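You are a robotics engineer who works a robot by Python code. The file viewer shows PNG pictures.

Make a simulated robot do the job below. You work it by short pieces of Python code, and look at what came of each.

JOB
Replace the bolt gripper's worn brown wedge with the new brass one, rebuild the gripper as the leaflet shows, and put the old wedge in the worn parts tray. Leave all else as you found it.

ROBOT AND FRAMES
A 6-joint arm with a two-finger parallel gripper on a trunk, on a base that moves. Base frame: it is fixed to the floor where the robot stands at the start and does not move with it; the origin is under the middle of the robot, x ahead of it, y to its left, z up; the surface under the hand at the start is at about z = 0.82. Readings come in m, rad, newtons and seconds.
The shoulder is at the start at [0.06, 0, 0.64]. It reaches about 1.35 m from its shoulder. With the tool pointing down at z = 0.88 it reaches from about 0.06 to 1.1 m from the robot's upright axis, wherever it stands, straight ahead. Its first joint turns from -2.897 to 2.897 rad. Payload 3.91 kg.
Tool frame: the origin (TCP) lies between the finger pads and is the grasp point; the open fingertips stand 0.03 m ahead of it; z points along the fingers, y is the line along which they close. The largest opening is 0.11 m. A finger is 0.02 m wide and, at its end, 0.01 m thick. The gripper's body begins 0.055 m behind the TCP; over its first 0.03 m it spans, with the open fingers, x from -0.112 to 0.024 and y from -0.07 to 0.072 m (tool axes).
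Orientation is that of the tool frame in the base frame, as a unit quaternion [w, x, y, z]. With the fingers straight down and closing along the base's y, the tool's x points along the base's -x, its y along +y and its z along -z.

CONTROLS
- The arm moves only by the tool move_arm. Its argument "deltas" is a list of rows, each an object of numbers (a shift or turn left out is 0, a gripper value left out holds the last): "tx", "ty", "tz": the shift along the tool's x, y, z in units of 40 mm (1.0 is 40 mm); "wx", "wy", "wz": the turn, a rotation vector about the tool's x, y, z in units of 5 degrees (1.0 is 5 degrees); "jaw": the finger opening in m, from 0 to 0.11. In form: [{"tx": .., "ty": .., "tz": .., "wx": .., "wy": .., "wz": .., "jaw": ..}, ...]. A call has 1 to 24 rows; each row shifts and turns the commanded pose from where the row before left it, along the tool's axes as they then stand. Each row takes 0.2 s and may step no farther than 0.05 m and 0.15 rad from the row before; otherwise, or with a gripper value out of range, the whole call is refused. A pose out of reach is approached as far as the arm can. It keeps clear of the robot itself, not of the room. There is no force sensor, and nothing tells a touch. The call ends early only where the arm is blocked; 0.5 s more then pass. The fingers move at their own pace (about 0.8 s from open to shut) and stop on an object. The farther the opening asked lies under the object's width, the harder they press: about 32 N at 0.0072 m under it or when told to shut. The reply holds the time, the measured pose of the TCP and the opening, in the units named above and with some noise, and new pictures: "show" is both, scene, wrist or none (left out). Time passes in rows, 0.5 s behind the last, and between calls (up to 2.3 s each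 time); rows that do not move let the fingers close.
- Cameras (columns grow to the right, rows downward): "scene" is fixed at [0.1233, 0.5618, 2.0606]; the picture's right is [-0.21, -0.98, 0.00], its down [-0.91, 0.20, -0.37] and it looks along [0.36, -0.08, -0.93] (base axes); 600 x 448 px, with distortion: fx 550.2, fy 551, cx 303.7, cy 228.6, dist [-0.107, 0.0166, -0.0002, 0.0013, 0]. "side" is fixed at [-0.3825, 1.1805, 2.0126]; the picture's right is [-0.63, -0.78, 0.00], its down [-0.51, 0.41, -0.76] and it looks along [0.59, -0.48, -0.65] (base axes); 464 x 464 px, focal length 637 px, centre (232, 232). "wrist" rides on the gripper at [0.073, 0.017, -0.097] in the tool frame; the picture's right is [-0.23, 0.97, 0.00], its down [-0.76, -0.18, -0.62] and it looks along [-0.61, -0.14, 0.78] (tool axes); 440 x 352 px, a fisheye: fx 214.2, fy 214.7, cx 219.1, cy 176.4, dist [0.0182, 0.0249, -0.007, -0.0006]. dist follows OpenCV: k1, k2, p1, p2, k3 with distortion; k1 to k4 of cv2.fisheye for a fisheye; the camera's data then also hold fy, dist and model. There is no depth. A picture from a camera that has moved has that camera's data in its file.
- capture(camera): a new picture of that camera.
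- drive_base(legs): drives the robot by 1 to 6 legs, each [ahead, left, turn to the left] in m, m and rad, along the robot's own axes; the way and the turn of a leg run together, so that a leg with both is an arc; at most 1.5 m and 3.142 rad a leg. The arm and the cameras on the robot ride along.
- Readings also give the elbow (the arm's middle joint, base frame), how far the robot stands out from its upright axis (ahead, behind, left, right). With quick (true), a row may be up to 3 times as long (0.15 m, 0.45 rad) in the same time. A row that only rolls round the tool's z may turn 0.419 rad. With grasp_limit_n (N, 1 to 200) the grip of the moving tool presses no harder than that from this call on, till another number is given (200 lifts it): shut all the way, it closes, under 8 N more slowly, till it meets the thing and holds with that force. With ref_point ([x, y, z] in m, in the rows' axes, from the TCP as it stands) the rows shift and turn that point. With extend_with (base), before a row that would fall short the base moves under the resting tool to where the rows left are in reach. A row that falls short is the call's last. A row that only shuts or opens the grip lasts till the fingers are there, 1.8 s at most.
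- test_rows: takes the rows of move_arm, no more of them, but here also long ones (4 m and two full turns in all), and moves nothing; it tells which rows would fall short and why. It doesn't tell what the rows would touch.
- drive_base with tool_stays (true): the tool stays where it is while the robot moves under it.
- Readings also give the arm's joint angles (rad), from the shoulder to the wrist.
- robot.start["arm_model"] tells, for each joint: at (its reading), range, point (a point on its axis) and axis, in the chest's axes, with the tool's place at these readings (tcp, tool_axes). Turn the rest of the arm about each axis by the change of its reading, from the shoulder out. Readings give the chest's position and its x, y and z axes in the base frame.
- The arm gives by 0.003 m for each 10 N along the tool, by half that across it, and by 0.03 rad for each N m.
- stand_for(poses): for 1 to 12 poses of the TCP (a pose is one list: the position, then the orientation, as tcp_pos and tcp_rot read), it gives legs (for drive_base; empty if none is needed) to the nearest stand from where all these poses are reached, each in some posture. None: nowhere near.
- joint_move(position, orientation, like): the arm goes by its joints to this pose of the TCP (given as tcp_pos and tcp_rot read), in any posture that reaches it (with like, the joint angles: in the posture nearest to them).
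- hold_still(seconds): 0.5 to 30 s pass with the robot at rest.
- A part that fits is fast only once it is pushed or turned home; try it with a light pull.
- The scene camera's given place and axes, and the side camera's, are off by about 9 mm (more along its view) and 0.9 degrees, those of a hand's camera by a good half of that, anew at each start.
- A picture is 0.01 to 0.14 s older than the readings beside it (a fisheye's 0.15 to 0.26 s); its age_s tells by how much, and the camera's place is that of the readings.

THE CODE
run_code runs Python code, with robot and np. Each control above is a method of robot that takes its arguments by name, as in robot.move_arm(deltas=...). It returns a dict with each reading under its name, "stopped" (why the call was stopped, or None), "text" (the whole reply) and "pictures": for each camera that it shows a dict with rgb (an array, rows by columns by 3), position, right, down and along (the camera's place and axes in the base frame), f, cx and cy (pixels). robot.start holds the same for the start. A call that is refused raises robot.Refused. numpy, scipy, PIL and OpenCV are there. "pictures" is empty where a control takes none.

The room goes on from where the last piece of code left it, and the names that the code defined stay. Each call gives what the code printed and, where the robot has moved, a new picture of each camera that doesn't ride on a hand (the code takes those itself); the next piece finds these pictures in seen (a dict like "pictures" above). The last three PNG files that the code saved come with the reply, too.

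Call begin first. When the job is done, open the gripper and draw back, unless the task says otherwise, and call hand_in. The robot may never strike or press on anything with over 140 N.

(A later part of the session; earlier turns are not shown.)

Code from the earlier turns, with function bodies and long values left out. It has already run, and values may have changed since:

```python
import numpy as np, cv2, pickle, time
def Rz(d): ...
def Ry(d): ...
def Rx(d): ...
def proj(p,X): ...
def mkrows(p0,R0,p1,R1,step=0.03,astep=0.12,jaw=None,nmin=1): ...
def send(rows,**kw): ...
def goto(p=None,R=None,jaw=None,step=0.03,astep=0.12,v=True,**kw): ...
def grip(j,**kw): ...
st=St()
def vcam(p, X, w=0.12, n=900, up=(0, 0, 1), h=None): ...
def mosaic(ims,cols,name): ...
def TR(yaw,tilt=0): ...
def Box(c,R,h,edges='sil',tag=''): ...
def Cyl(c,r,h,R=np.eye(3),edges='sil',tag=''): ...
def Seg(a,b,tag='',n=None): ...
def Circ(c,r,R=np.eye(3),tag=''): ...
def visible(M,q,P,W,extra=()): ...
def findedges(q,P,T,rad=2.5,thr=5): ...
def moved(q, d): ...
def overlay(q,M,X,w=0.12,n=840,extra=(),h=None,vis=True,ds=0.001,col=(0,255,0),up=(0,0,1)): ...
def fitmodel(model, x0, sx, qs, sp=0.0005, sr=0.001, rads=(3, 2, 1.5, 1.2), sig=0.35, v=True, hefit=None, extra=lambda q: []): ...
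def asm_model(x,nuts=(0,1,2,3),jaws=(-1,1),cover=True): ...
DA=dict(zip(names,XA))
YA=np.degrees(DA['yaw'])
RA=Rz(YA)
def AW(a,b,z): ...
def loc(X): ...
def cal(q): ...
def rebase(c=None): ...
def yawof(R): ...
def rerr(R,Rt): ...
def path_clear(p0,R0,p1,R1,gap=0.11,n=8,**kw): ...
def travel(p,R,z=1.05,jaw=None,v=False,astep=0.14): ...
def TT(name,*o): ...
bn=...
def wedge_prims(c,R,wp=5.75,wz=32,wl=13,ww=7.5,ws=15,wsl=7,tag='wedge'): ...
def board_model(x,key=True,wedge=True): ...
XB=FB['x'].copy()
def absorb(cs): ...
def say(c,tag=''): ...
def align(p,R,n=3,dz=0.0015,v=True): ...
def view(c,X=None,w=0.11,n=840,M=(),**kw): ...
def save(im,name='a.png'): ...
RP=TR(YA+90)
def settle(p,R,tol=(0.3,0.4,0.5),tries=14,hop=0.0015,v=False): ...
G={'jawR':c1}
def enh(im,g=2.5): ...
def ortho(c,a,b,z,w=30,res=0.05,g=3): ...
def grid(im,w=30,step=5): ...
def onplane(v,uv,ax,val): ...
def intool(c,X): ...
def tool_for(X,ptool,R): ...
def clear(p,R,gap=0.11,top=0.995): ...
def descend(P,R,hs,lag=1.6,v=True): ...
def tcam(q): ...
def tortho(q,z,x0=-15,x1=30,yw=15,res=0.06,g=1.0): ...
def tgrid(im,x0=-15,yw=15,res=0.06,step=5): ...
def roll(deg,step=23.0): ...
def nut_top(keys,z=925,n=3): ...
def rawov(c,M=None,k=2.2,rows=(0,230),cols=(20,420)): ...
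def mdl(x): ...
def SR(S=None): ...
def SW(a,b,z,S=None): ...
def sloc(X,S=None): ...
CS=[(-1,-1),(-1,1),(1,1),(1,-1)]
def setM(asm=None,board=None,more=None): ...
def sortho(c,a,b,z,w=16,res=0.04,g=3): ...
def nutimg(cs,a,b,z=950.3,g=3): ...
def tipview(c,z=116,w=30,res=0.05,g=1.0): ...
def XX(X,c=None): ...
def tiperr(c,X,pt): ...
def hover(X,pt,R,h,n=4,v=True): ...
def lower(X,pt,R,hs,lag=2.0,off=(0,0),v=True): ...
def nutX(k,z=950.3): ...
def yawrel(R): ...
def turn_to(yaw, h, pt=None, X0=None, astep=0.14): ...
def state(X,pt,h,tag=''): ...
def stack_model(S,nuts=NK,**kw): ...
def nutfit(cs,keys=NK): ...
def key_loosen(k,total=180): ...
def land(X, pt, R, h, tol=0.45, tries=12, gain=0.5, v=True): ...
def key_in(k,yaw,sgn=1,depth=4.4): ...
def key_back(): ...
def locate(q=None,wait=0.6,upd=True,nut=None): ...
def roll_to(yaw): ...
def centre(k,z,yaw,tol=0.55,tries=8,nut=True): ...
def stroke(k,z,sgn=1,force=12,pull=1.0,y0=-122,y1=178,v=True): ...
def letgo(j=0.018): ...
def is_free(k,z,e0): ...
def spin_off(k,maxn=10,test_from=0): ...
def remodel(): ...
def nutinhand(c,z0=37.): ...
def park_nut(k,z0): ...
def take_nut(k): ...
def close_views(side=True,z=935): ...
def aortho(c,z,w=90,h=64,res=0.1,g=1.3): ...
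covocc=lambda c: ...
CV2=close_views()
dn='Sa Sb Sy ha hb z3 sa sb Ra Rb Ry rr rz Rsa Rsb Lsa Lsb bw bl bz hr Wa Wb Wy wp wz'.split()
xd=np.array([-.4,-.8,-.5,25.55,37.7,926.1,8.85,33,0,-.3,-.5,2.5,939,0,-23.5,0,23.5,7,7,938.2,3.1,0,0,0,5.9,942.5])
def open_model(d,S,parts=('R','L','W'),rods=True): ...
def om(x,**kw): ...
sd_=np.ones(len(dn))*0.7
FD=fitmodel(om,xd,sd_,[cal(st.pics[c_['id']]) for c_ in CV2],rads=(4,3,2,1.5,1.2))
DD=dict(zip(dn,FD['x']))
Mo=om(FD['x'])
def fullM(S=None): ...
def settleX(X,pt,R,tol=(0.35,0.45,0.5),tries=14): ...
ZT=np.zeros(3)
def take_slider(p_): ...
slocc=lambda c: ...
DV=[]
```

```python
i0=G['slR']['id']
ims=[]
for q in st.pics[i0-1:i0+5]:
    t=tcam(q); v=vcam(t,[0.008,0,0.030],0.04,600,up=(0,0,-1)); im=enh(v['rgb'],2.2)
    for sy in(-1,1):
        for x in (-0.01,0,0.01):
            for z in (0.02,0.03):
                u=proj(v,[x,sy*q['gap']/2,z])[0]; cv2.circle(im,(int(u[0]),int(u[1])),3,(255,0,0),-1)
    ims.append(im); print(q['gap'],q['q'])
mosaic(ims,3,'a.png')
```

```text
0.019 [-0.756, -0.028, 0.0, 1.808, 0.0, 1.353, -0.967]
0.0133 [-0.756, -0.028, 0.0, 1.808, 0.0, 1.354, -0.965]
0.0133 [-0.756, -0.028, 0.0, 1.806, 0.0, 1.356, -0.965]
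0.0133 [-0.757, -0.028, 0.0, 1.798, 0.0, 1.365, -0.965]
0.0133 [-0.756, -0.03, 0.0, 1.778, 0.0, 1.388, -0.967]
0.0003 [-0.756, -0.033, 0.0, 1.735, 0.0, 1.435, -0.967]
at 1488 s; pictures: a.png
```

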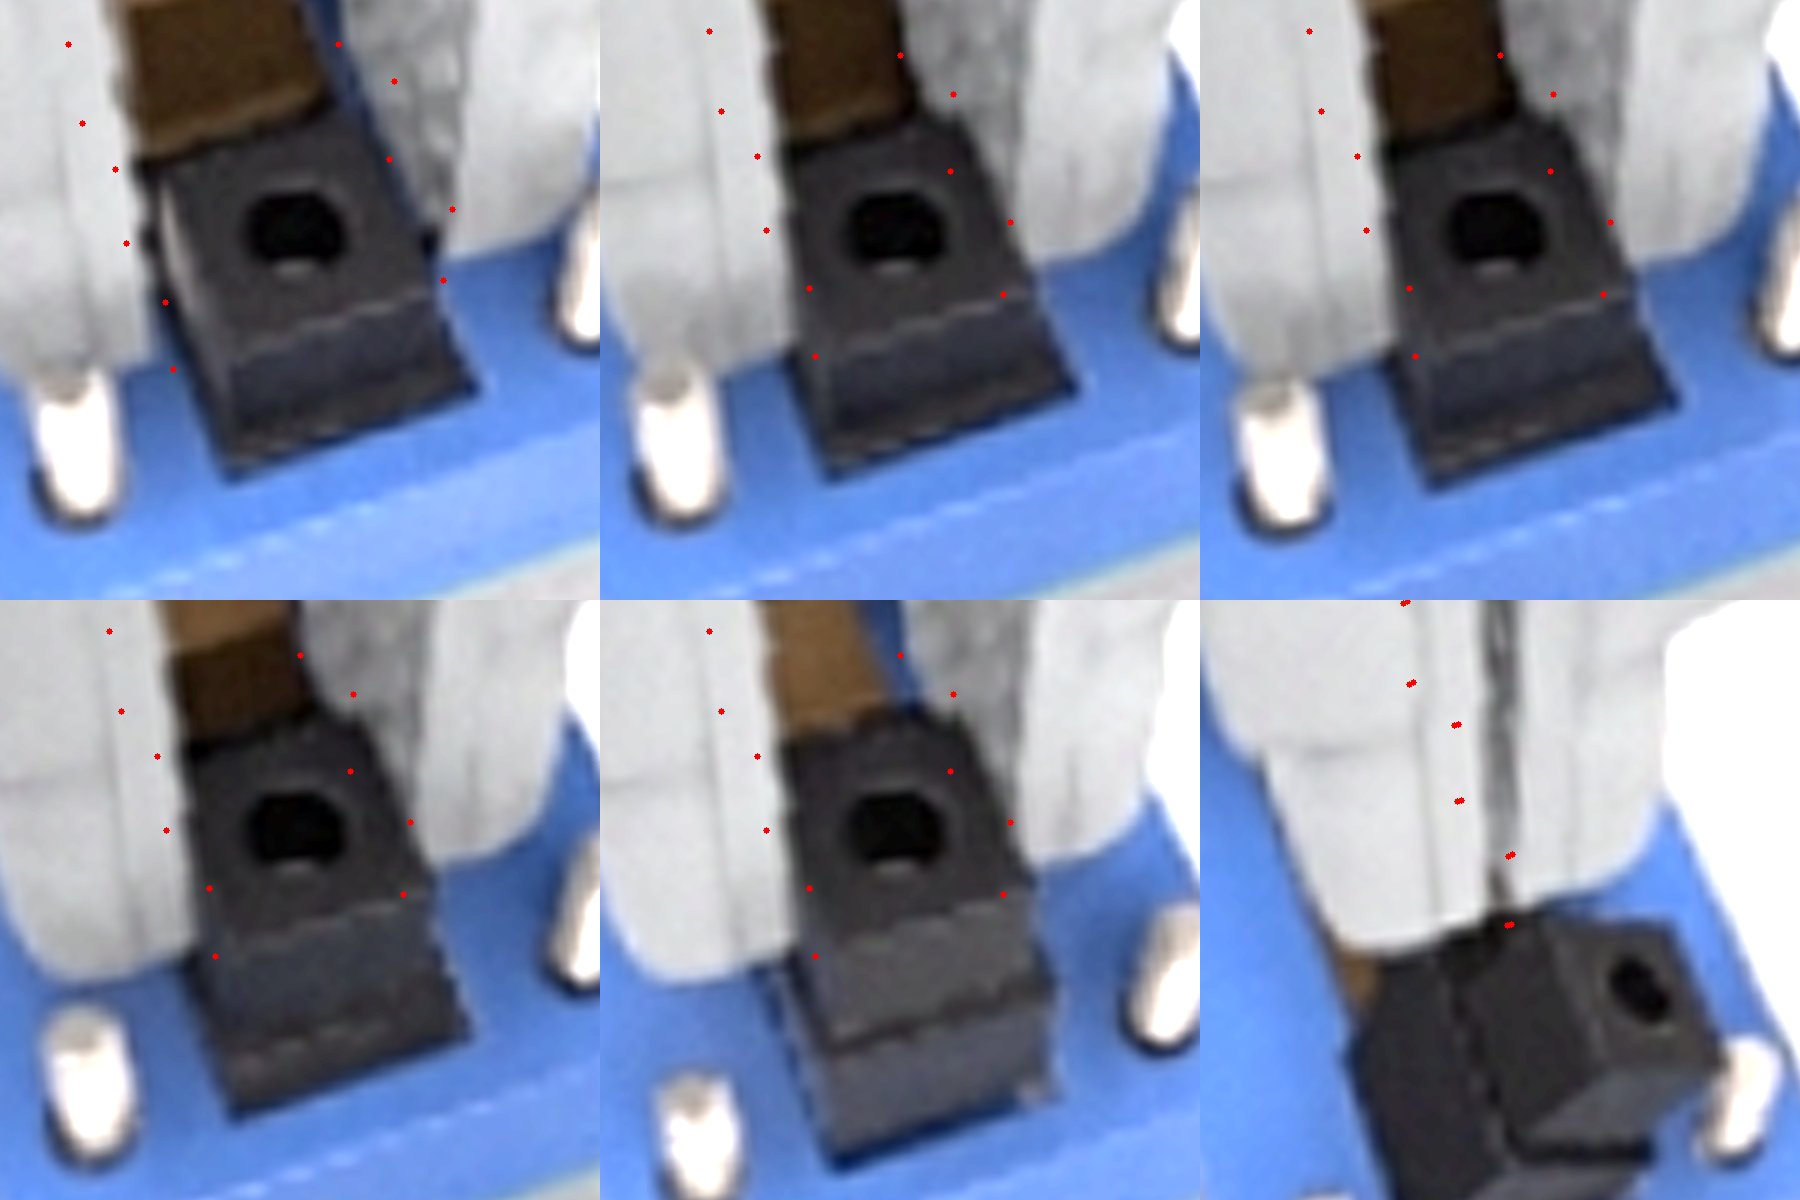

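```python
def slider_prims(c,R,bw=8.5,Hb=15.3,out=9.0,nose=16.2,foot=10.2,top=12.3,edges=True):
    # c: centre of the boss top; local y points to the nose, z up
    Wp=lambda a,b,z:c+R@np.array([a,b,z])/1000; e='sil' if edges else None
    M=[Box(Wp(0,0,-top/2),R,np.array([6.92,6.85,top/2])/1000,'nobot' if edges else None,'hull'),Box(Wp(0,(foot-out)/2,-top-Hb/2),R,np.array([bw,(foot+out)/2,Hb/2])/1000,None,'hull'),
       Box(Wp(0,(foot+nose)/2-1.5,-top-3),R,np.array([bw,(nose-foot)/2,3])/1000,None,'hull')]
    if edges:
        M.append(Circ(Wp(0,0,0),0.0033,R))
        for s in(-1,1):
            pts=[(-out,-top),(nose,-top),(foot,-top-Hb),(-out,-top-Hb)]
            for i in range(4): M.append(Seg(Wp(s*bw,*pts[i]),Wp(s*bw,*pts[(i+1)%4]),'body'))
        for p_ in pts: M.append(Seg(Wp(-bw,*p_),Wp(bw,*p_),'body'))
    return M
VD=[vcam(c_,AW(0,-20,932),0.07,600) for c_ in DV]
hc=TT('hole',(VD[0],406,243),(VD[1],1003,200),(VD[4],793,862),(VD[5],1481,872),(VD[6],363,1442))
def sm(x): return slider_prims(AW(*x[:3]),RA@Rz(x[5])@Ry(x[4])@Rx(x[3]),*x[6:])+open_model(DD,st.S,st.parts)+st.BM
x0=np.r_[loc(hc),0,40,0,8.5,15.3,9,16.2,10.2,12.3]
FS=fitmodel(sm,x0,np.r_[1,1,1,3,5,3,.4,.7,.7,.7,.7,.5],[cal(st.pics[c_['id']]) for c_ in DV],rads=(3,2.2,1.5,1.2)); print(FS['x'].round(2),FS['sx'].round(2))
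Ms=sm(FS['x'])
mosaic([enh(overlay(FS['cams'][i],Ms,AW(0,-20,932),0.07,600,col=(255,255,0),ds=0.0015),1.8) for i in (0,1,2,3,4,6)],3,'a.png')
```

```text
hole [ 11.   -23.39 946.22] [ 1.3  2.3 -1.5  0.6 -1.7 -0.6  3.6 -3.   0.8  1.5]
n 7150 mad px 0.16
[ 10.92 -23.5  945.97  -1.37  36.67  -3.22   8.19  15.64   8.88  16.91   9.62  12.1 ] [0.07 0.08 0.09 0.54 0.35 0.46 0.1  0.16 0.13 0.32 0.3  0.14]
at 1488 s; pictures: a.png
```

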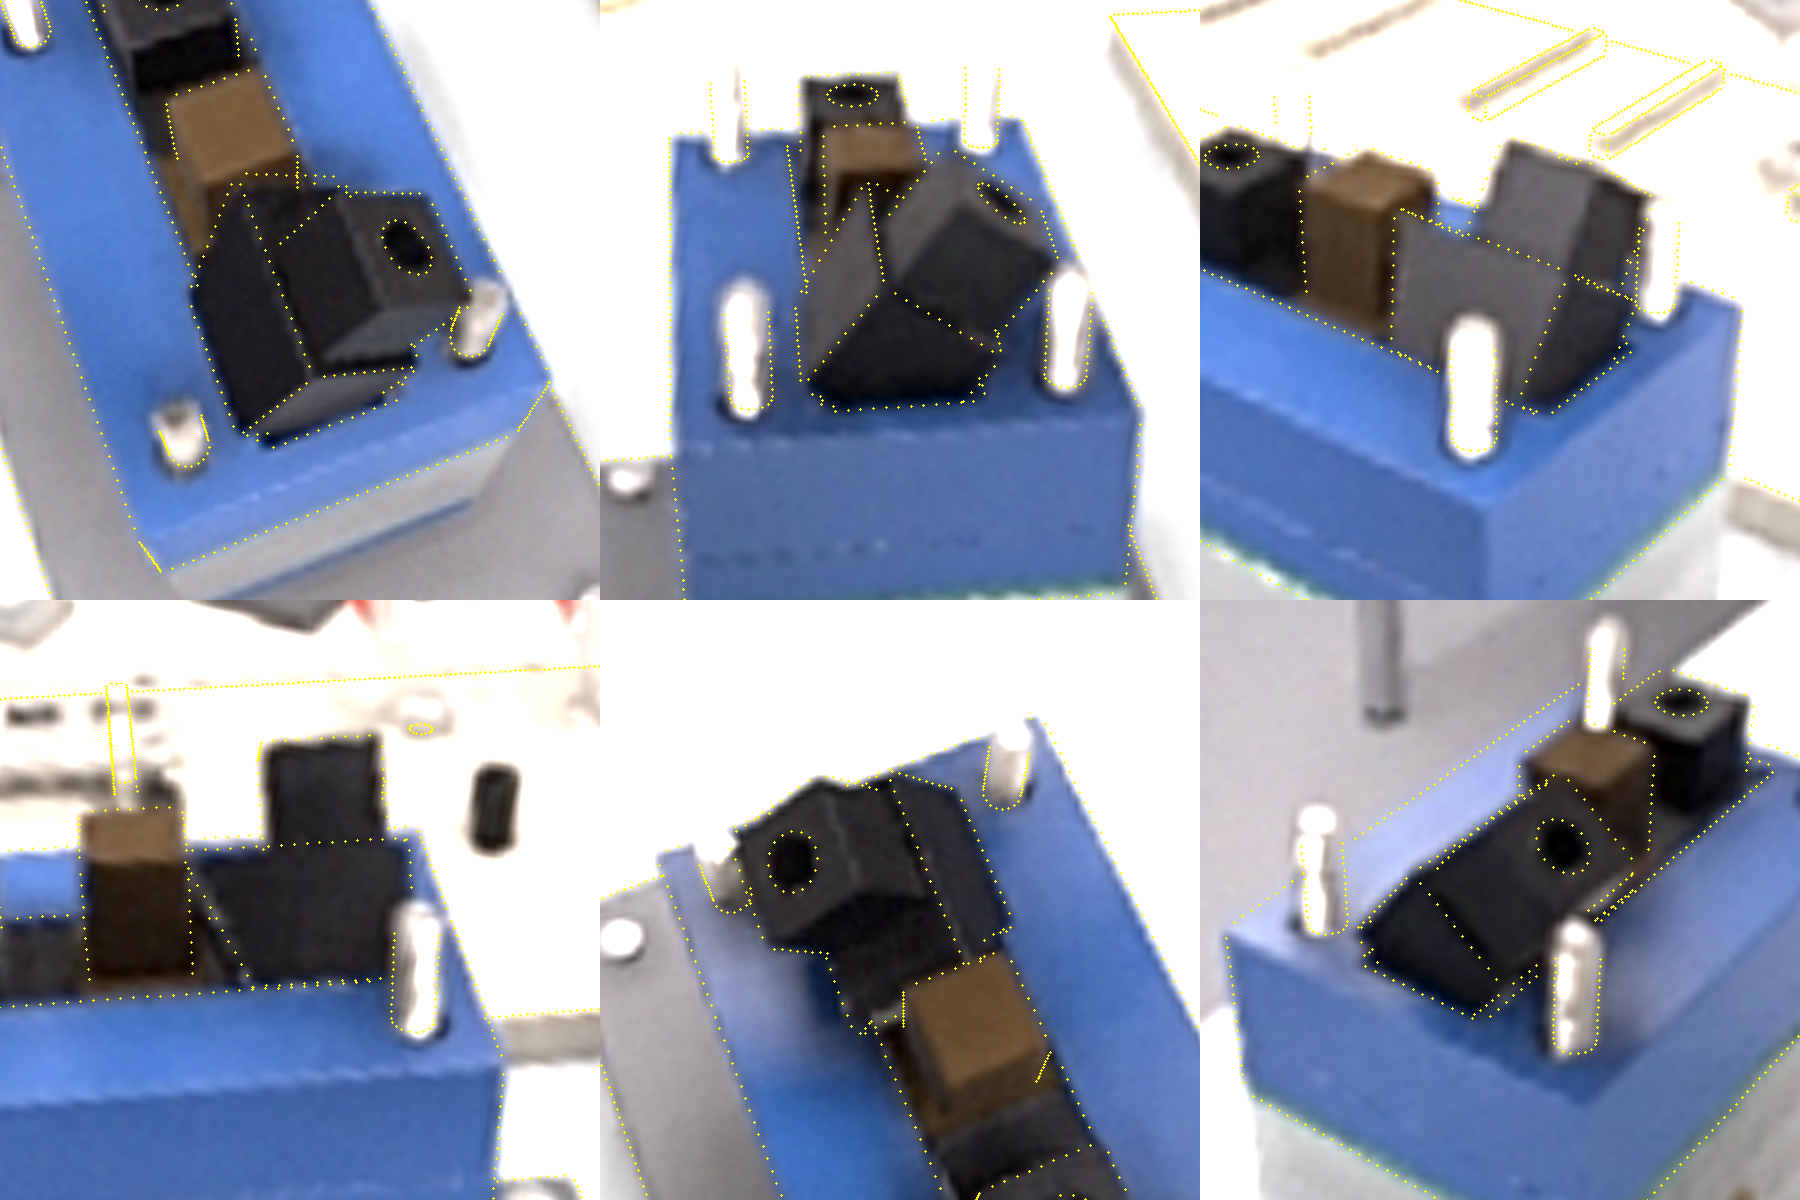

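```python
import inspect
names=[k for k,v in globals().items() if callable(v) and getattr(v,'__module__',None)==__name__]
c=locate(); say(c)
save(enh(view(c,X=AW(0,0,935),w=0.11,n=900),1.3),'a.png')
Image=__import__('PIL.Image').Image
Image.fromarray(c['rgb']).resize((880,704),Image.BICUBIC).save('b.png')
```

```text
tcp [   0.06    1.33 1040.11] cmd [  -0.    0. 1040.] rot [ 0.02 -0.27  0.02] yaw 90.02 gap 110.0 (919, 0.13)
at 1488 s; pictures: scene, side, a.png, b.png
```

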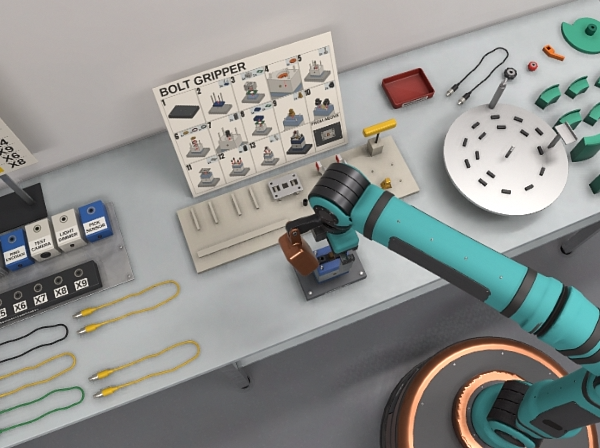

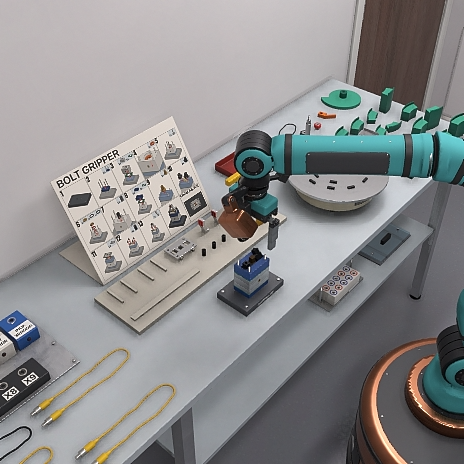

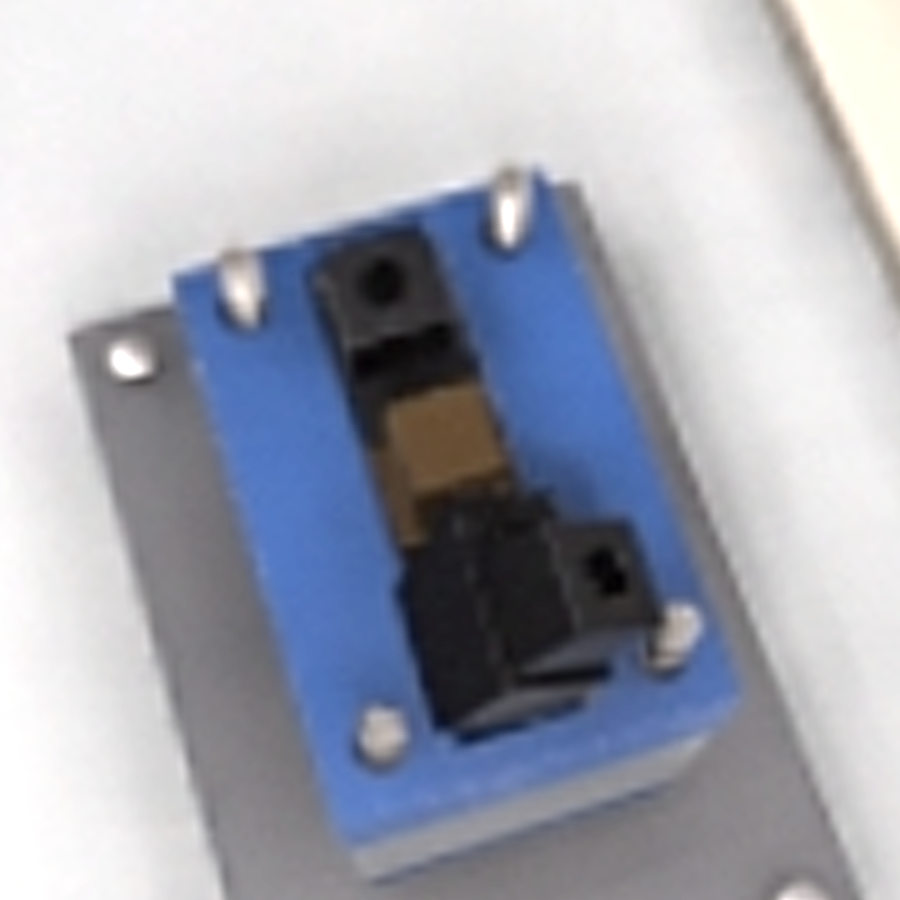

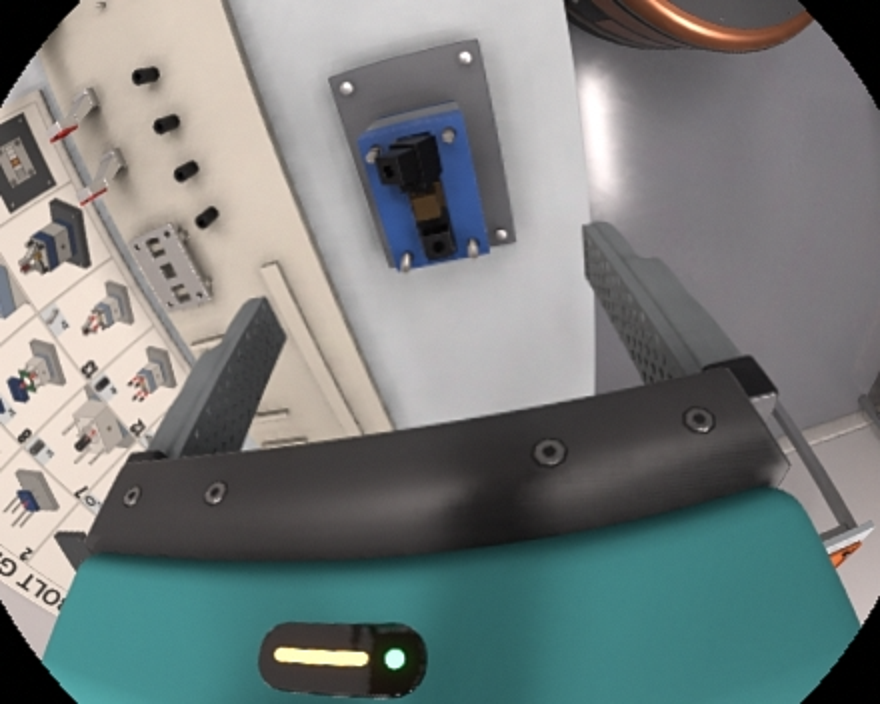

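```python
i0=G['slR']['id']; print(i0,len(st.pics))
ims=[]
for i in range(i0-1,i0+5):
    q=cal(st.pics[i]); print(i,round(q['gap']*1000,2),np.round(loc(q['tp']),2))
    ims.append(enh(vcam(q,q['tp']+q['tR']@[0.004,0,0.030],w=0.06,n=480)['rgb'],1.8))
mosaic(ims,3,'a.png')
for k in G:
    try: print(k, round(G[k]['gap']*1000,2), end='; ')
    except Exception as e: pass
```

```text
707 720
706 19.0 [ -0.87 -16.41 957.38]
707 13.3 [ -0.91 -16.27 957.38]
708 13.3 [ -1.63 -15.69 958.95]
709 13.3 [ -2.08 -15.35 963.72]
710 13.3 [ -0.37 -16.19 975.55]
711 0.3 [  -0.57  -15.78 1001.35]
jawR 15.7; jawR_park 15.7; jawR_park2 15.7; jawL 15.7; jawL_park 15.7; key 17.0; nutNR 11.6; nutFL 11.5; nutNL 11.3; nutFR 11.1; cover 51.7; cover_park 51.7; slR 13.3;
at 1488 s; pictures: a.png
```

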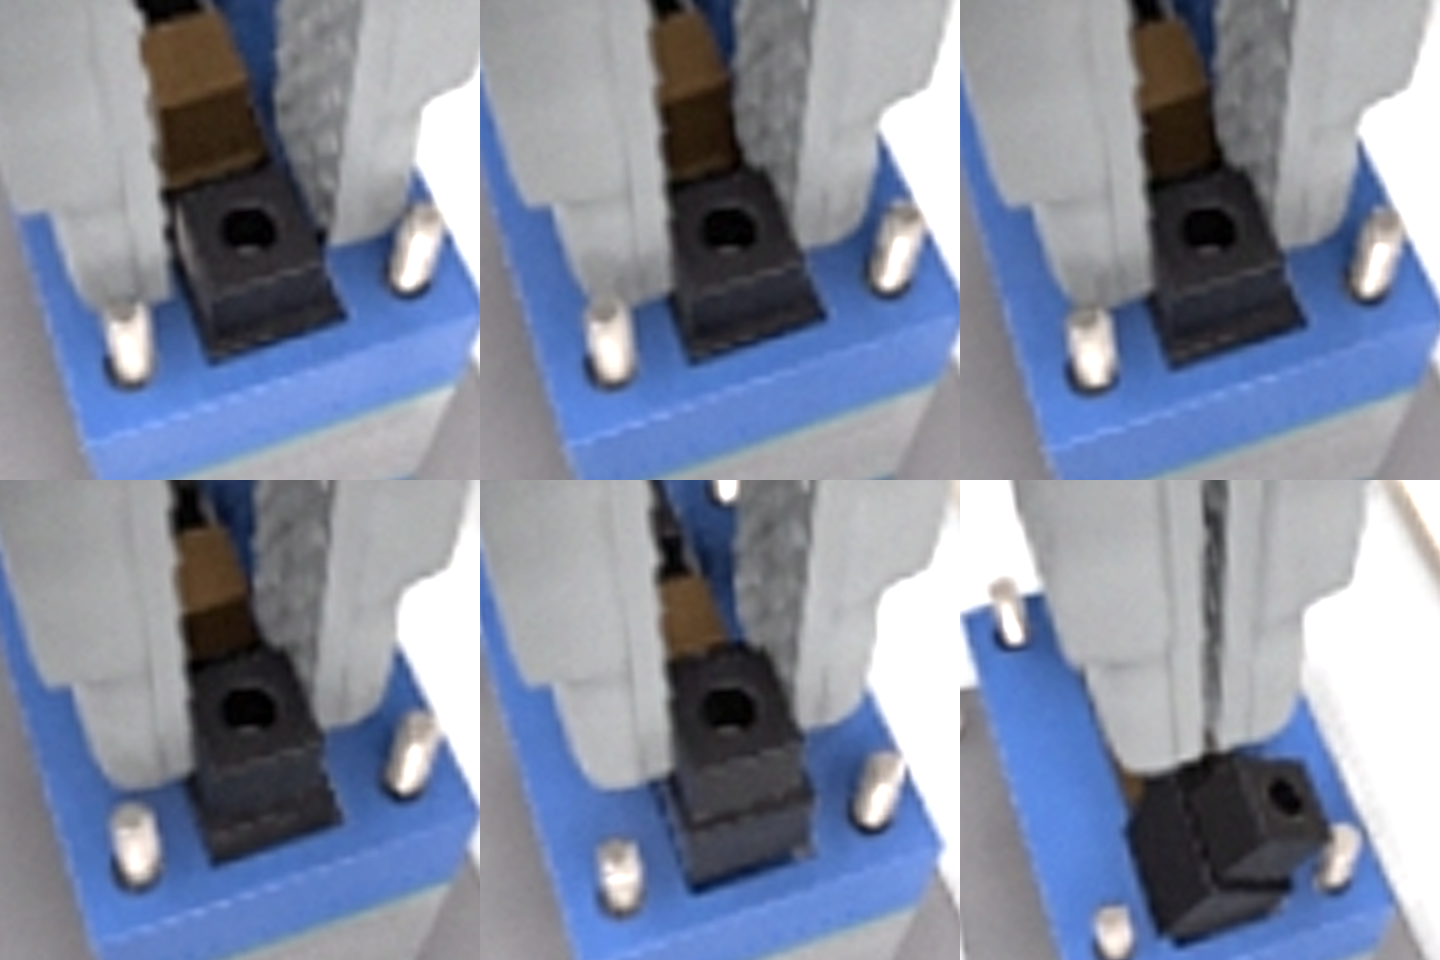

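```python
R0_=TR(YA-1.5)
XS=AW(6.8,-23.5,974.4)
print(clear(XS,R0_,0.022))
travel(XS+[0,0,0.025],R0_,z=1.02,jaw=0.023); send([{'jaw':0.023}])
c=hover(XS,ZT,R0_,14,2); c1=c
land(XS,ZT,R0_,10,tol=0.6); c=st.c; say(c)
MS=sm(FS['x'])
mosaic([enh(view(c,X=AW(5,-22,940),w=0.07,n=700),1.8),overlay(c,slider_prims(AW(*FS['x'][:3]),RA@Rz(FS['x'][5])@Ry(FS['x'][4])@Rx(FS['x'][3]),*FS['x'][6:])+open_model(DD,st.S,st.parts),AW(5,-22,940),w=0.07,n=700)],2,'a.png')
```

```text
{'table': 0.109, 'asm': -0.007, 'leaf': 0.216, 'key': 0.181, 'turn': 0.235}
hover mean [-0.52 -0.01  0.22] sd [0.3  0.16 0.04] rot [ 0.01 -0.    0.05] 984 [0.09 0.07 0.14] S [-0.54 -0.89 -0.19]
land(1) [-0.1  -0.17  0.5 ]
 tcp [  6.7  -23.67 984.9 ] cmd [  6.8 -23.5 984.4] rot [ 0.01 -0.    0.07] yaw -1.43 gap 23.3 (975, 0.11)
at 1498 s; pictures: scene, side, a.png
```

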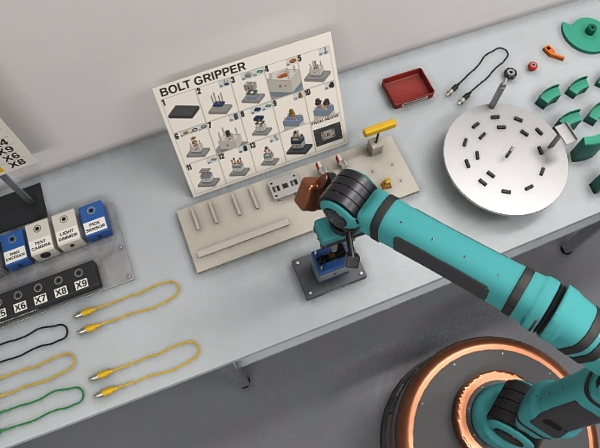

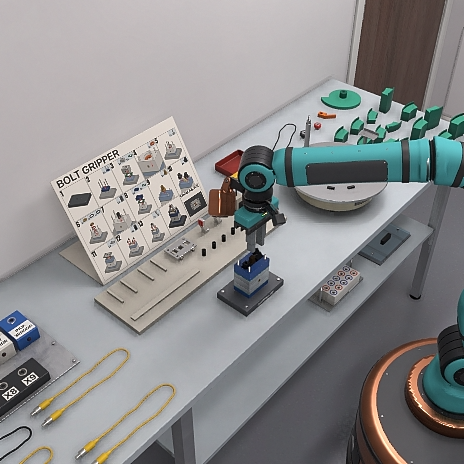

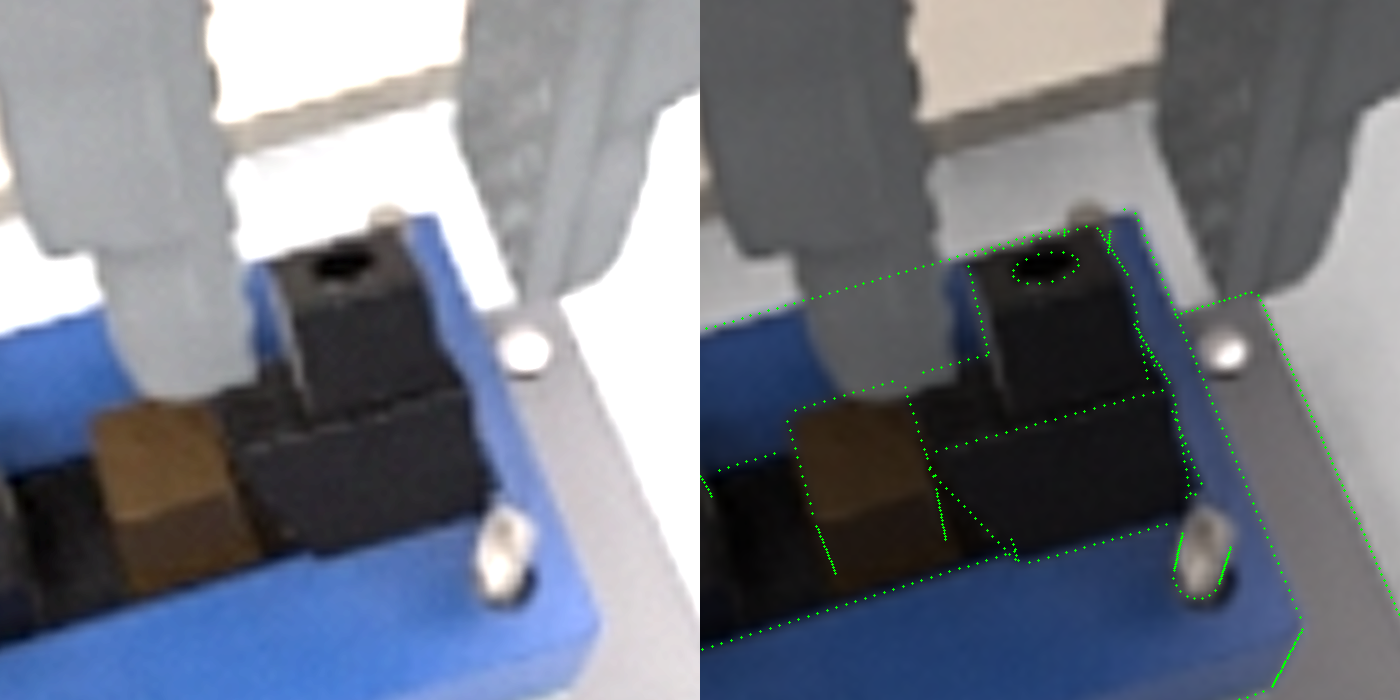

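```python
def padview(q,s,x0=-20,x1=20,z0=-10,z1=40,res=0.07):
    xs=np.arange(x0,x1,res); zs=np.arange(z0,z1,res); U,V=np.meshgrid(xs,zs)
    P=np.stack([U,np.full_like(U,s*(q['gap']*1000-0.3)/2),V],-1).reshape(-1,3)/1000@q['tR'].T+q['tp']
    uv=proj(q,P).astype(np.float32).reshape(*U.shape,2); im=cv2.remap(q['rgb'],uv[...,0],uv[...,1],cv2.INTER_CUBIC).copy()
    im=enh(im,1.3).copy()
    for x in range(x0,x1,5):
        for z in range(z0,z1,5): cv2.circle(im,(int((x-x0)/res),int((z-z0)/res)),2,(255,0,0) if (x==0 or z==30) else (0,255,0),-1)
    return im
qa=cal(st.pics[-8]) 
for i in range(len(st.pics)-10,len(st.pics)): print(i,round(st.pics[i]['gap']*1000,1),end='; ')
qa=cal(st.pics[719]); qb=cal(st.pics[-1])
mosaic([padview(qa,-1),padview(qa,1),padview(qb,-1)],3,'a.png')
```

```text
715 110.0; 716 110.0; 717 110.0; 718 110.0; 719 110.0; 720 23.3; 721 23.3; 722 23.3; 723 23.3; 724 23.3;
at 1498 s; pictures: a.png
```

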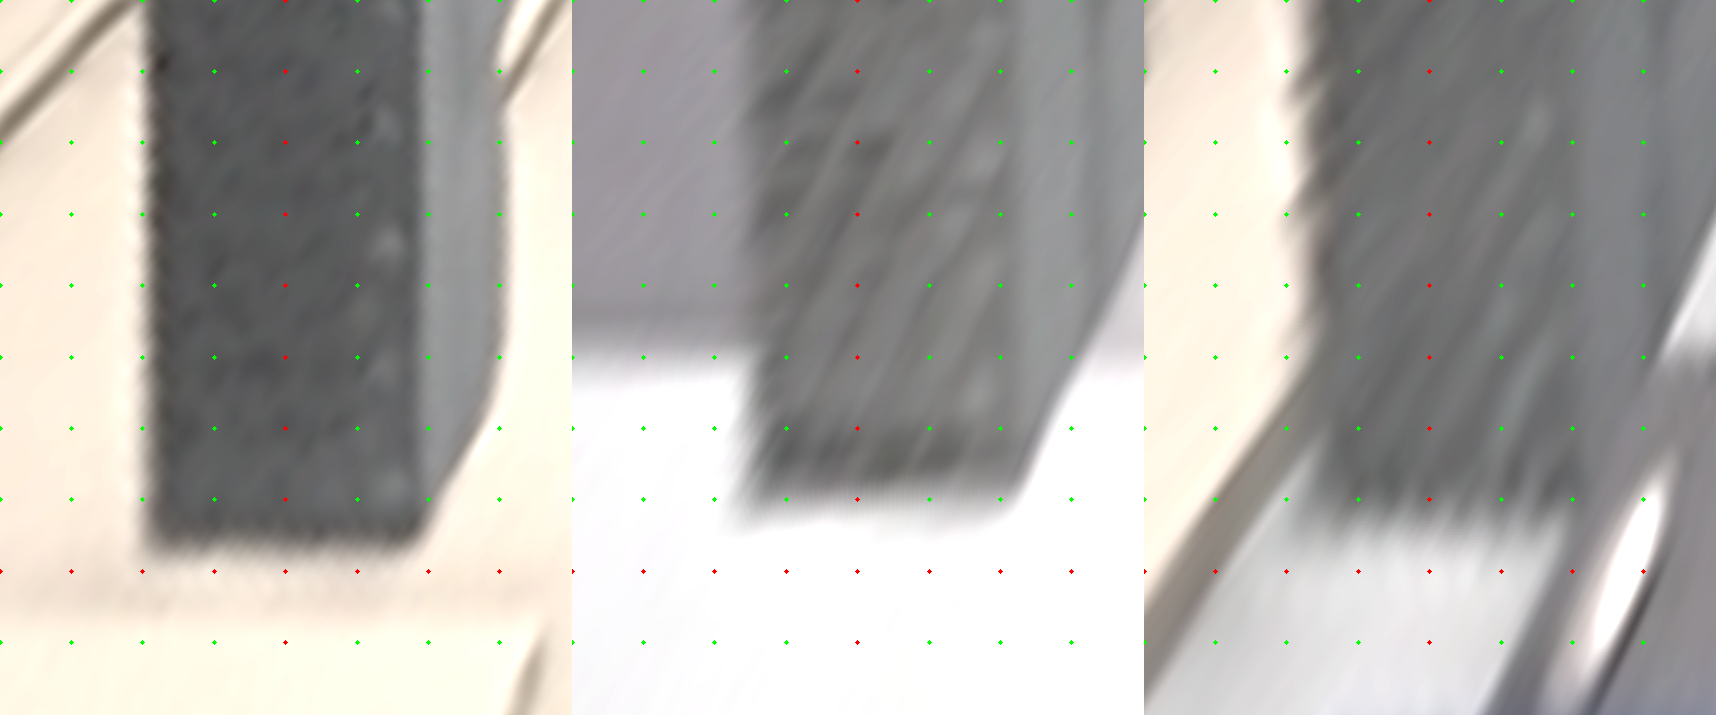

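```python
XS=AW(6.8,-23.5,973.5); st.X0=XS
c,ok=lower(XS,ZT,R0_,[6,3,0],lag=1.5); print(ok)
ims=[view(c,X=AW(5,-22,940),w=0.07,n=600)]
e=tiperr(c,XS,ZT)
if ok and abs(e[1])<1.0:
    grip(0.0,grasp_limit_n=30); c=locate(); say(c,'closed'); G['slR2']=c; ims.append(view(c,X=AW(5,-22,940),w=0.07,n=600))
mosaic([enh(i,1.8) for i in ims],2,'a.png')
```

```text
h 6 tip [0.64 1.07 6.92] lag 0.9 rot [ 0.02 -0.01  0.08] gap 23.3 S [-0.54 -0.87 -0.11]
h 3 tip [0.97 0.38 3.19] lag 0.2 rot [-0.01  0.01  0.06] gap 23.3 S [-0.51 -0.83 -0.15]
h 0 tip [ 0.49 -0.91  0.92] lag 0.9 rot [0.07 0.04 0.12] gap 23.3 S [-0.56 -0.87 -0.2 ]
True
grip cmd [0.4915 0.3899 0.9735] err mm [ 0.9  -0.55 -0.4 ] deg [-0.11 -0.01  0.09] gap 0.0129 t 1503.1
closed tcp [  7.29 -24.28 974.42] cmd [  6.8 -23.5 973.5] rot [-0.03  0.08  0.15] yaw -1.35 gap 12.9 (874, 0.12)
at 1504 s; pictures: scene, side, a.png
```

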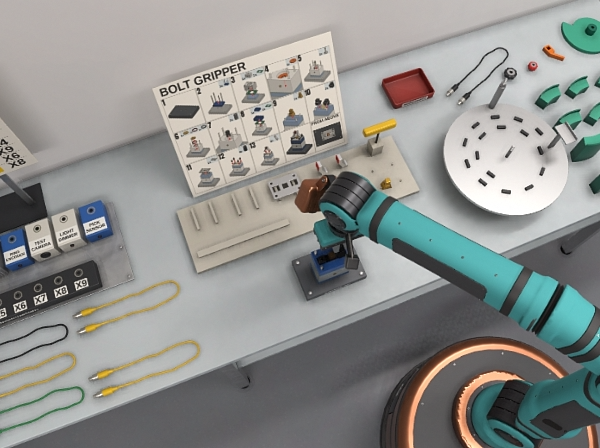

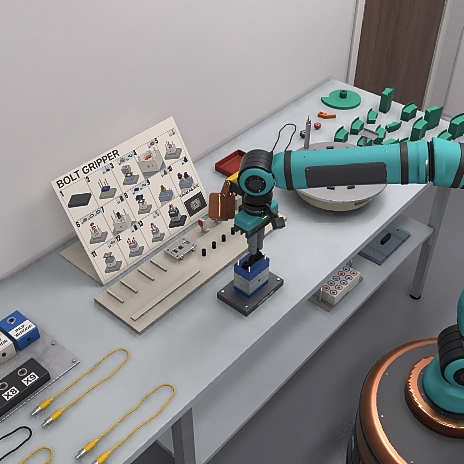

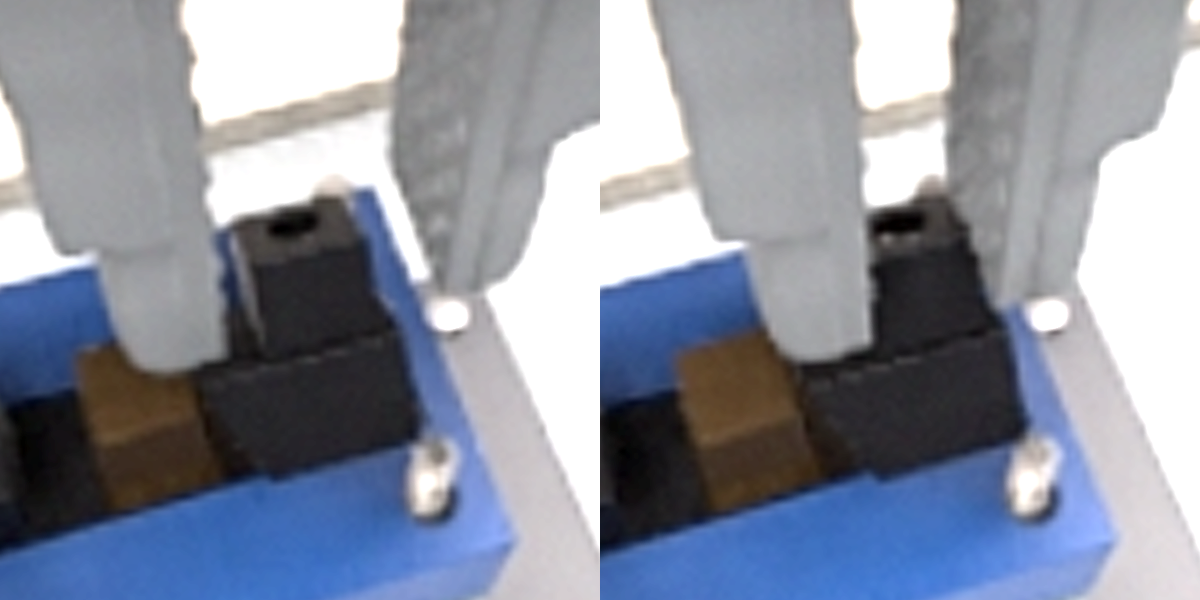

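```python
letgo(0.0155); c=locate(); say(c,'open')
XS=AW(6.3,-24.4,971.8); st.X0=XS
goto(XS,R0_,v=False,step=0.001); c=locate(); say(c,'low'); ims=[view(c,X=AW(5,-22,940),w=0.07,n=600)]
grip(0.0,grasp_limit_n=30); c=locate(); say(c,'closed'); G['slR2']=c; ims.append(view(c,X=AW(5,-22,940),w=0.07,n=600))
mosaic([enh(i,1.8) for i in ims],2,'a.png')
```

```text
open tcp [  6.96 -24.24 974.02] cmd [  6.8 -23.5 973.5] rot [ 0.39 -0.05  0.15] yaw -1.35 gap 16.2 (871, 0.13)
low tcp [  6.62 -25.04 972.59] cmd [  6.3 -24.4 971.8] rot [ 0.31 -0.07  0.07] yaw -1.43 gap 16.2 (834, 0.13)
grip cmd [0.4912 0.3889 0.9718] err mm [0.55 0.12 0.8 ] deg [ 0.14 -0.33  0.09] gap 0.0129 t 1506.9
closed tcp [  6.59 -24.96 972.68] cmd [  6.3 -24.4 971.8] rot [ 0.18 -0.33  0.14] yaw -1.36 gap 12.9 (861, 0.13)
at 1508 s; pictures: scene, side, a.png
```

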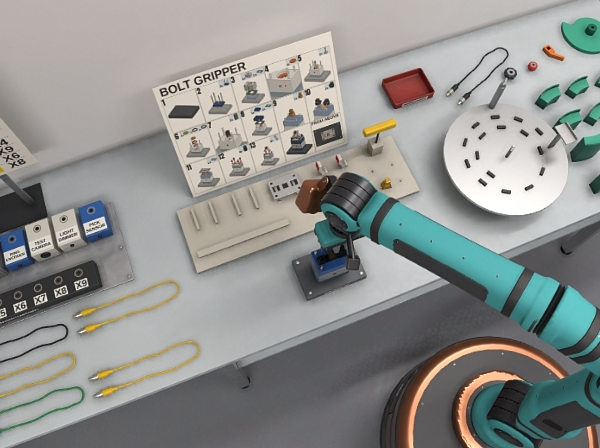

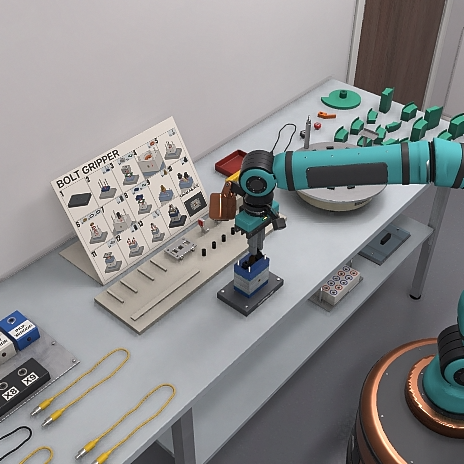

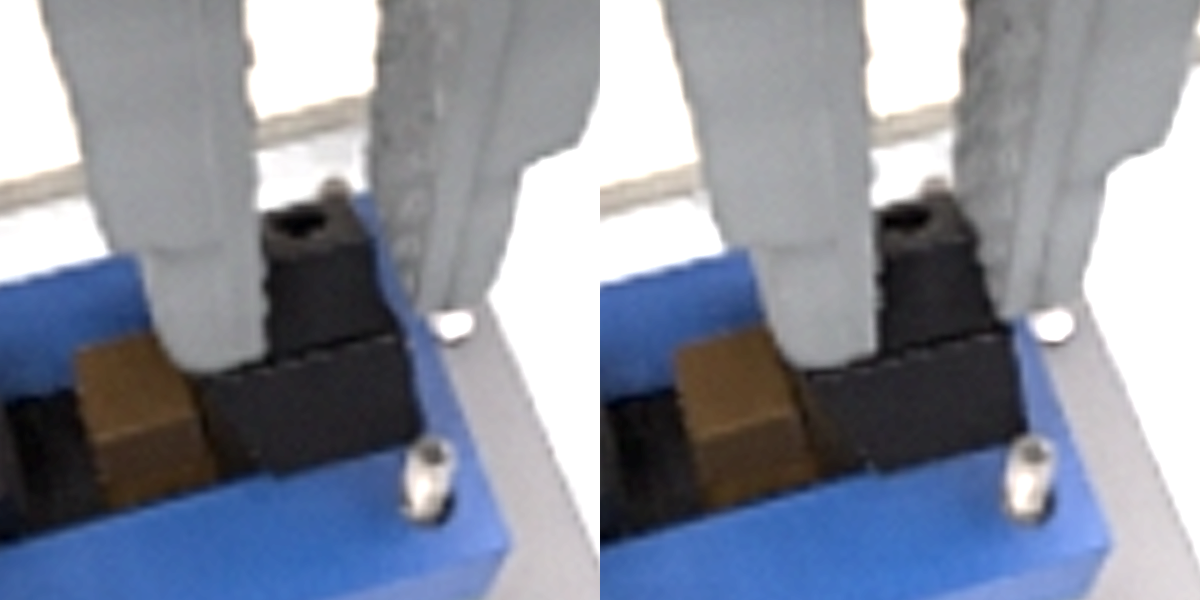

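```python
x=FS['x'].copy(); x[1]=-24.9
Rs=RA@Rz(-1.4)@Ry(x[4]); c0=G['slR2']
SH=dict(p=intool(c0,AW(*x[:3])),R=c0['tR'].T@Rs); SH['p'][1]=0; print(SH['p']*1000)
def held(c,edges=False): return slider_prims(c['tp']+c['tR']@SH['p'],c['tR']@SH['R'],*FS['x'][6:],edges=edges)
def heldocc(c): 
    P=c['tp']+c['tR']@SH['p']; R=c['tR']@SH['R']
    return [Box(P+R@np.array([0,0,-0.006]),R,[0.008,0.008,0.007],None),Box(P+R@np.array([0,0.004,-0.020]),R,[0.0095,0.014,0.009],None)]
st.extra=heldocc
def tv(c,X=[0.003,0,0.036],w=0.06,n=480): return enh(vcam(c,c['tp']+c['tR']@np.array(X),w=w,n=n,up=-c['tR'][:,2])['rgb'],1.8)
ims=[tv(c0)]
for dz in (2,3,5):
    goto(st.p+[0,0,dz/1000],v=False,step=0.001); c=locate(); say(c,'up'); ims.append(tv(c))
    if c['gap']<0.012: break
robot.hold_still(seconds=3); c=locate(); say(c,'wait'); ims.append(tv(c))
mosaic(ims,3,'a.png')
```

```text
[-4.1704  0.     26.7391]
up tcp [  7.41 -25.   973.97] cmd [  6.3 -24.4 973.8] rot [ 0.17 -0.48  0.09] yaw -1.41 gap 12.9 (962, 0.13)
up tcp [  6.57 -23.2  977.1 ] cmd [  6.3 -24.4 976.8] rot [ 0.08 -0.47  0.09] yaw -1.41 gap 12.9 (990, 0.13)
up tcp [  6.35 -24.77 981.51] cmd [  6.3 -24.4 981.8] rot [ 0.11 -0.48  0.09] yaw -1.41 gap 12.9 (1004, 0.12)
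wait tcp [  6.35 -24.76 981.49] cmd [  6.3 -24.4 981.8] rot [ 0.11 -0.48  0.09] yaw -1.41 gap 12.9 (1002, 0.13)
at 1516 s; pictures: scene, side, a.png
```

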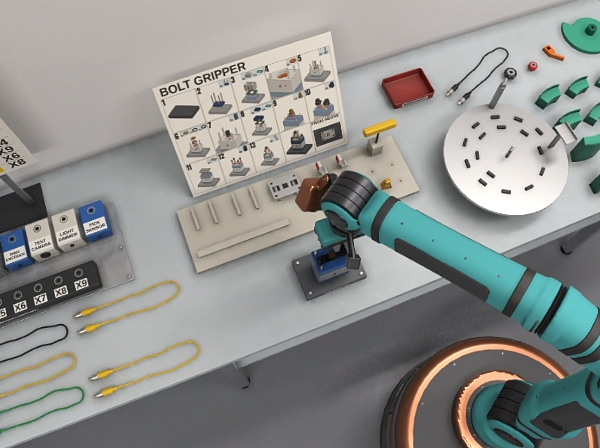

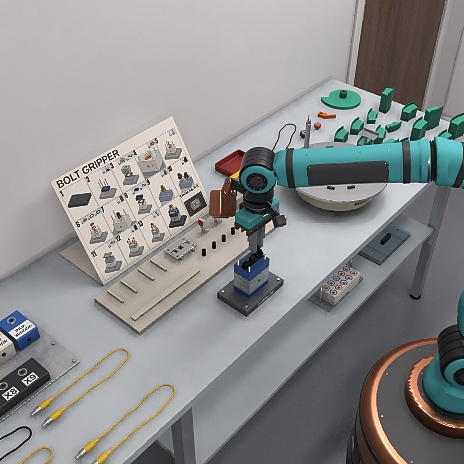

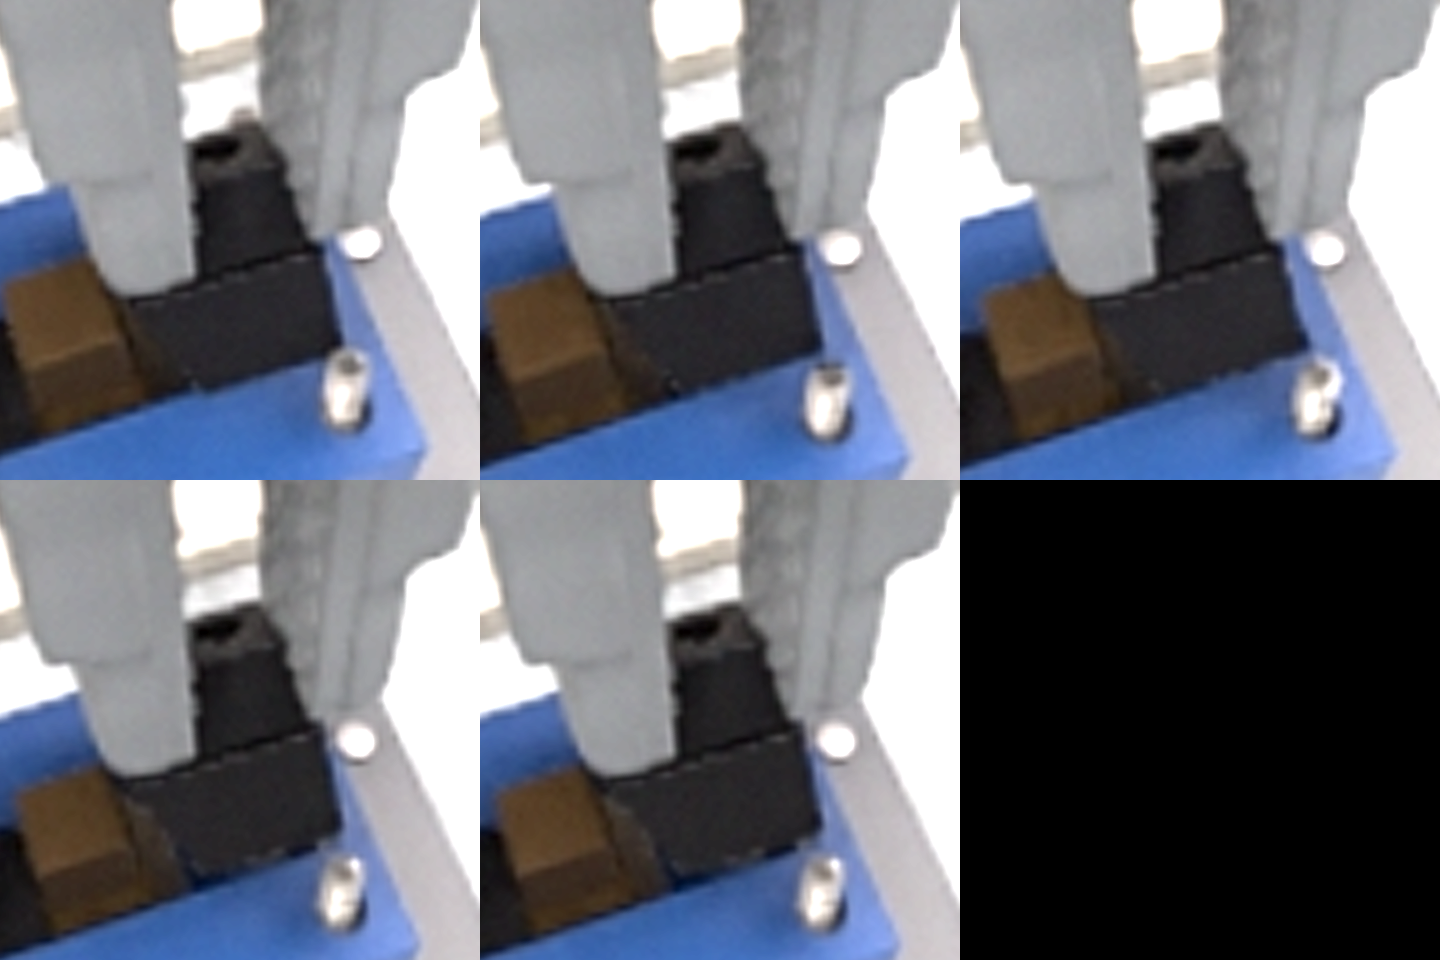

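```python
ims=[]
for dz in (7,7,8):
    goto(st.p+[0,0,dz/1000],v=False,step=0.002); c=locate(); say(c,'up'); ims.append(tv(c))
    if c['gap']<0.012: break
mosaic(ims,3,'a.png')
print({k:round(float(v),1) for k,v in zip(bn,XB)})
Rpl=RA@SH['R'].T
footT=SH['p']+SH['R']@np.array([0,0,-0.02774])
Xpl=AW(130,-130,834.6); Ppl=tool_for(Xpl,footT,Rpl); print(loc(Ppl),clear(Ppl,Rpl,0.03), np.round(RA.T@Rpl,2))
```

```text
up tcp [  6.87 -24.28 987.61] cmd [  6.3 -24.4 988.8] rot [ 0.06 -0.49  0.04] yaw -1.46 gap 12.9 (1019, 0.12)
up tcp [  7.48 -24.21 995.21] cmd [  6.3 -24.4 995.8] rot [ 0.06 -0.47  0.05] yaw -1.45 gap 12.9 (1050, 0.12)
up tcp [   7.56  -24.64 1003.64] cmd [   6.3  -24.4 1003.8] rot [ 0.08 -0.46  0.05] yaw -1.45 gap 12.9 (1096, 0.11)
{'oa': 0.0, 'ob': 0.0, 'oy': 0.0, 'zb': 834.6, 'a0': 105.3, 'a1': 274.7, 'b0': -289.6, 'b1': 289.2, 'ha': 239.9, 'hb1': -85.1, 'hb2': -140.1, 'hr': 3.2, 'ka': 250.0, 'kb': -229.9, 'kha': 14.9, 'khb': 14.8, 'kz': 874.1, 'ra0': 205.2, 'ra1': 264.9, 'rz': 841.8, 'rw': 2.8, 'r1': -3.1, 'r2': 42.9, 'r3': 101.9, 'r4': 142.5, 'ba0': 137.6, 'ba1': 152.8, 'bb0': 45.0, 'pr': 2.2, 'pz': 843.0, 'pa0': 145.3, 'pa1': 195.2, 'pb0': -200.0, 'pb1': -254.8, 'Ha': 251.0, 'Hb': -227.0, 'Hz': 940.6, 'Hy': 0.2, 'Hl': 40.5, 'Hw': 8.0, 'Hh': 8.1, 'Hra': -1.6, 'Hrb': 0.6, 'sr': 2.3, 'wa': 146.8, 'wb': -215.5, 'wy': -8.3, 'wp': 5.7, 'wz': 866.1, 'wl': 12.9, 'ww': 8.4, 'ws': 850.0, 'wsl': 7.1}
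[ 110.58 -130.09  881.19] {'table': 0.016, 'asm': 0.017, 'leaf': 0.158, 'key': 0.081, 'turn': 0.108} [[-0.8 -0.   0.6]
 [-0.   1.   0. ]
 [-0.6  0.  -0.8]]
at 1521 s; pictures: scene, side, a.png
```

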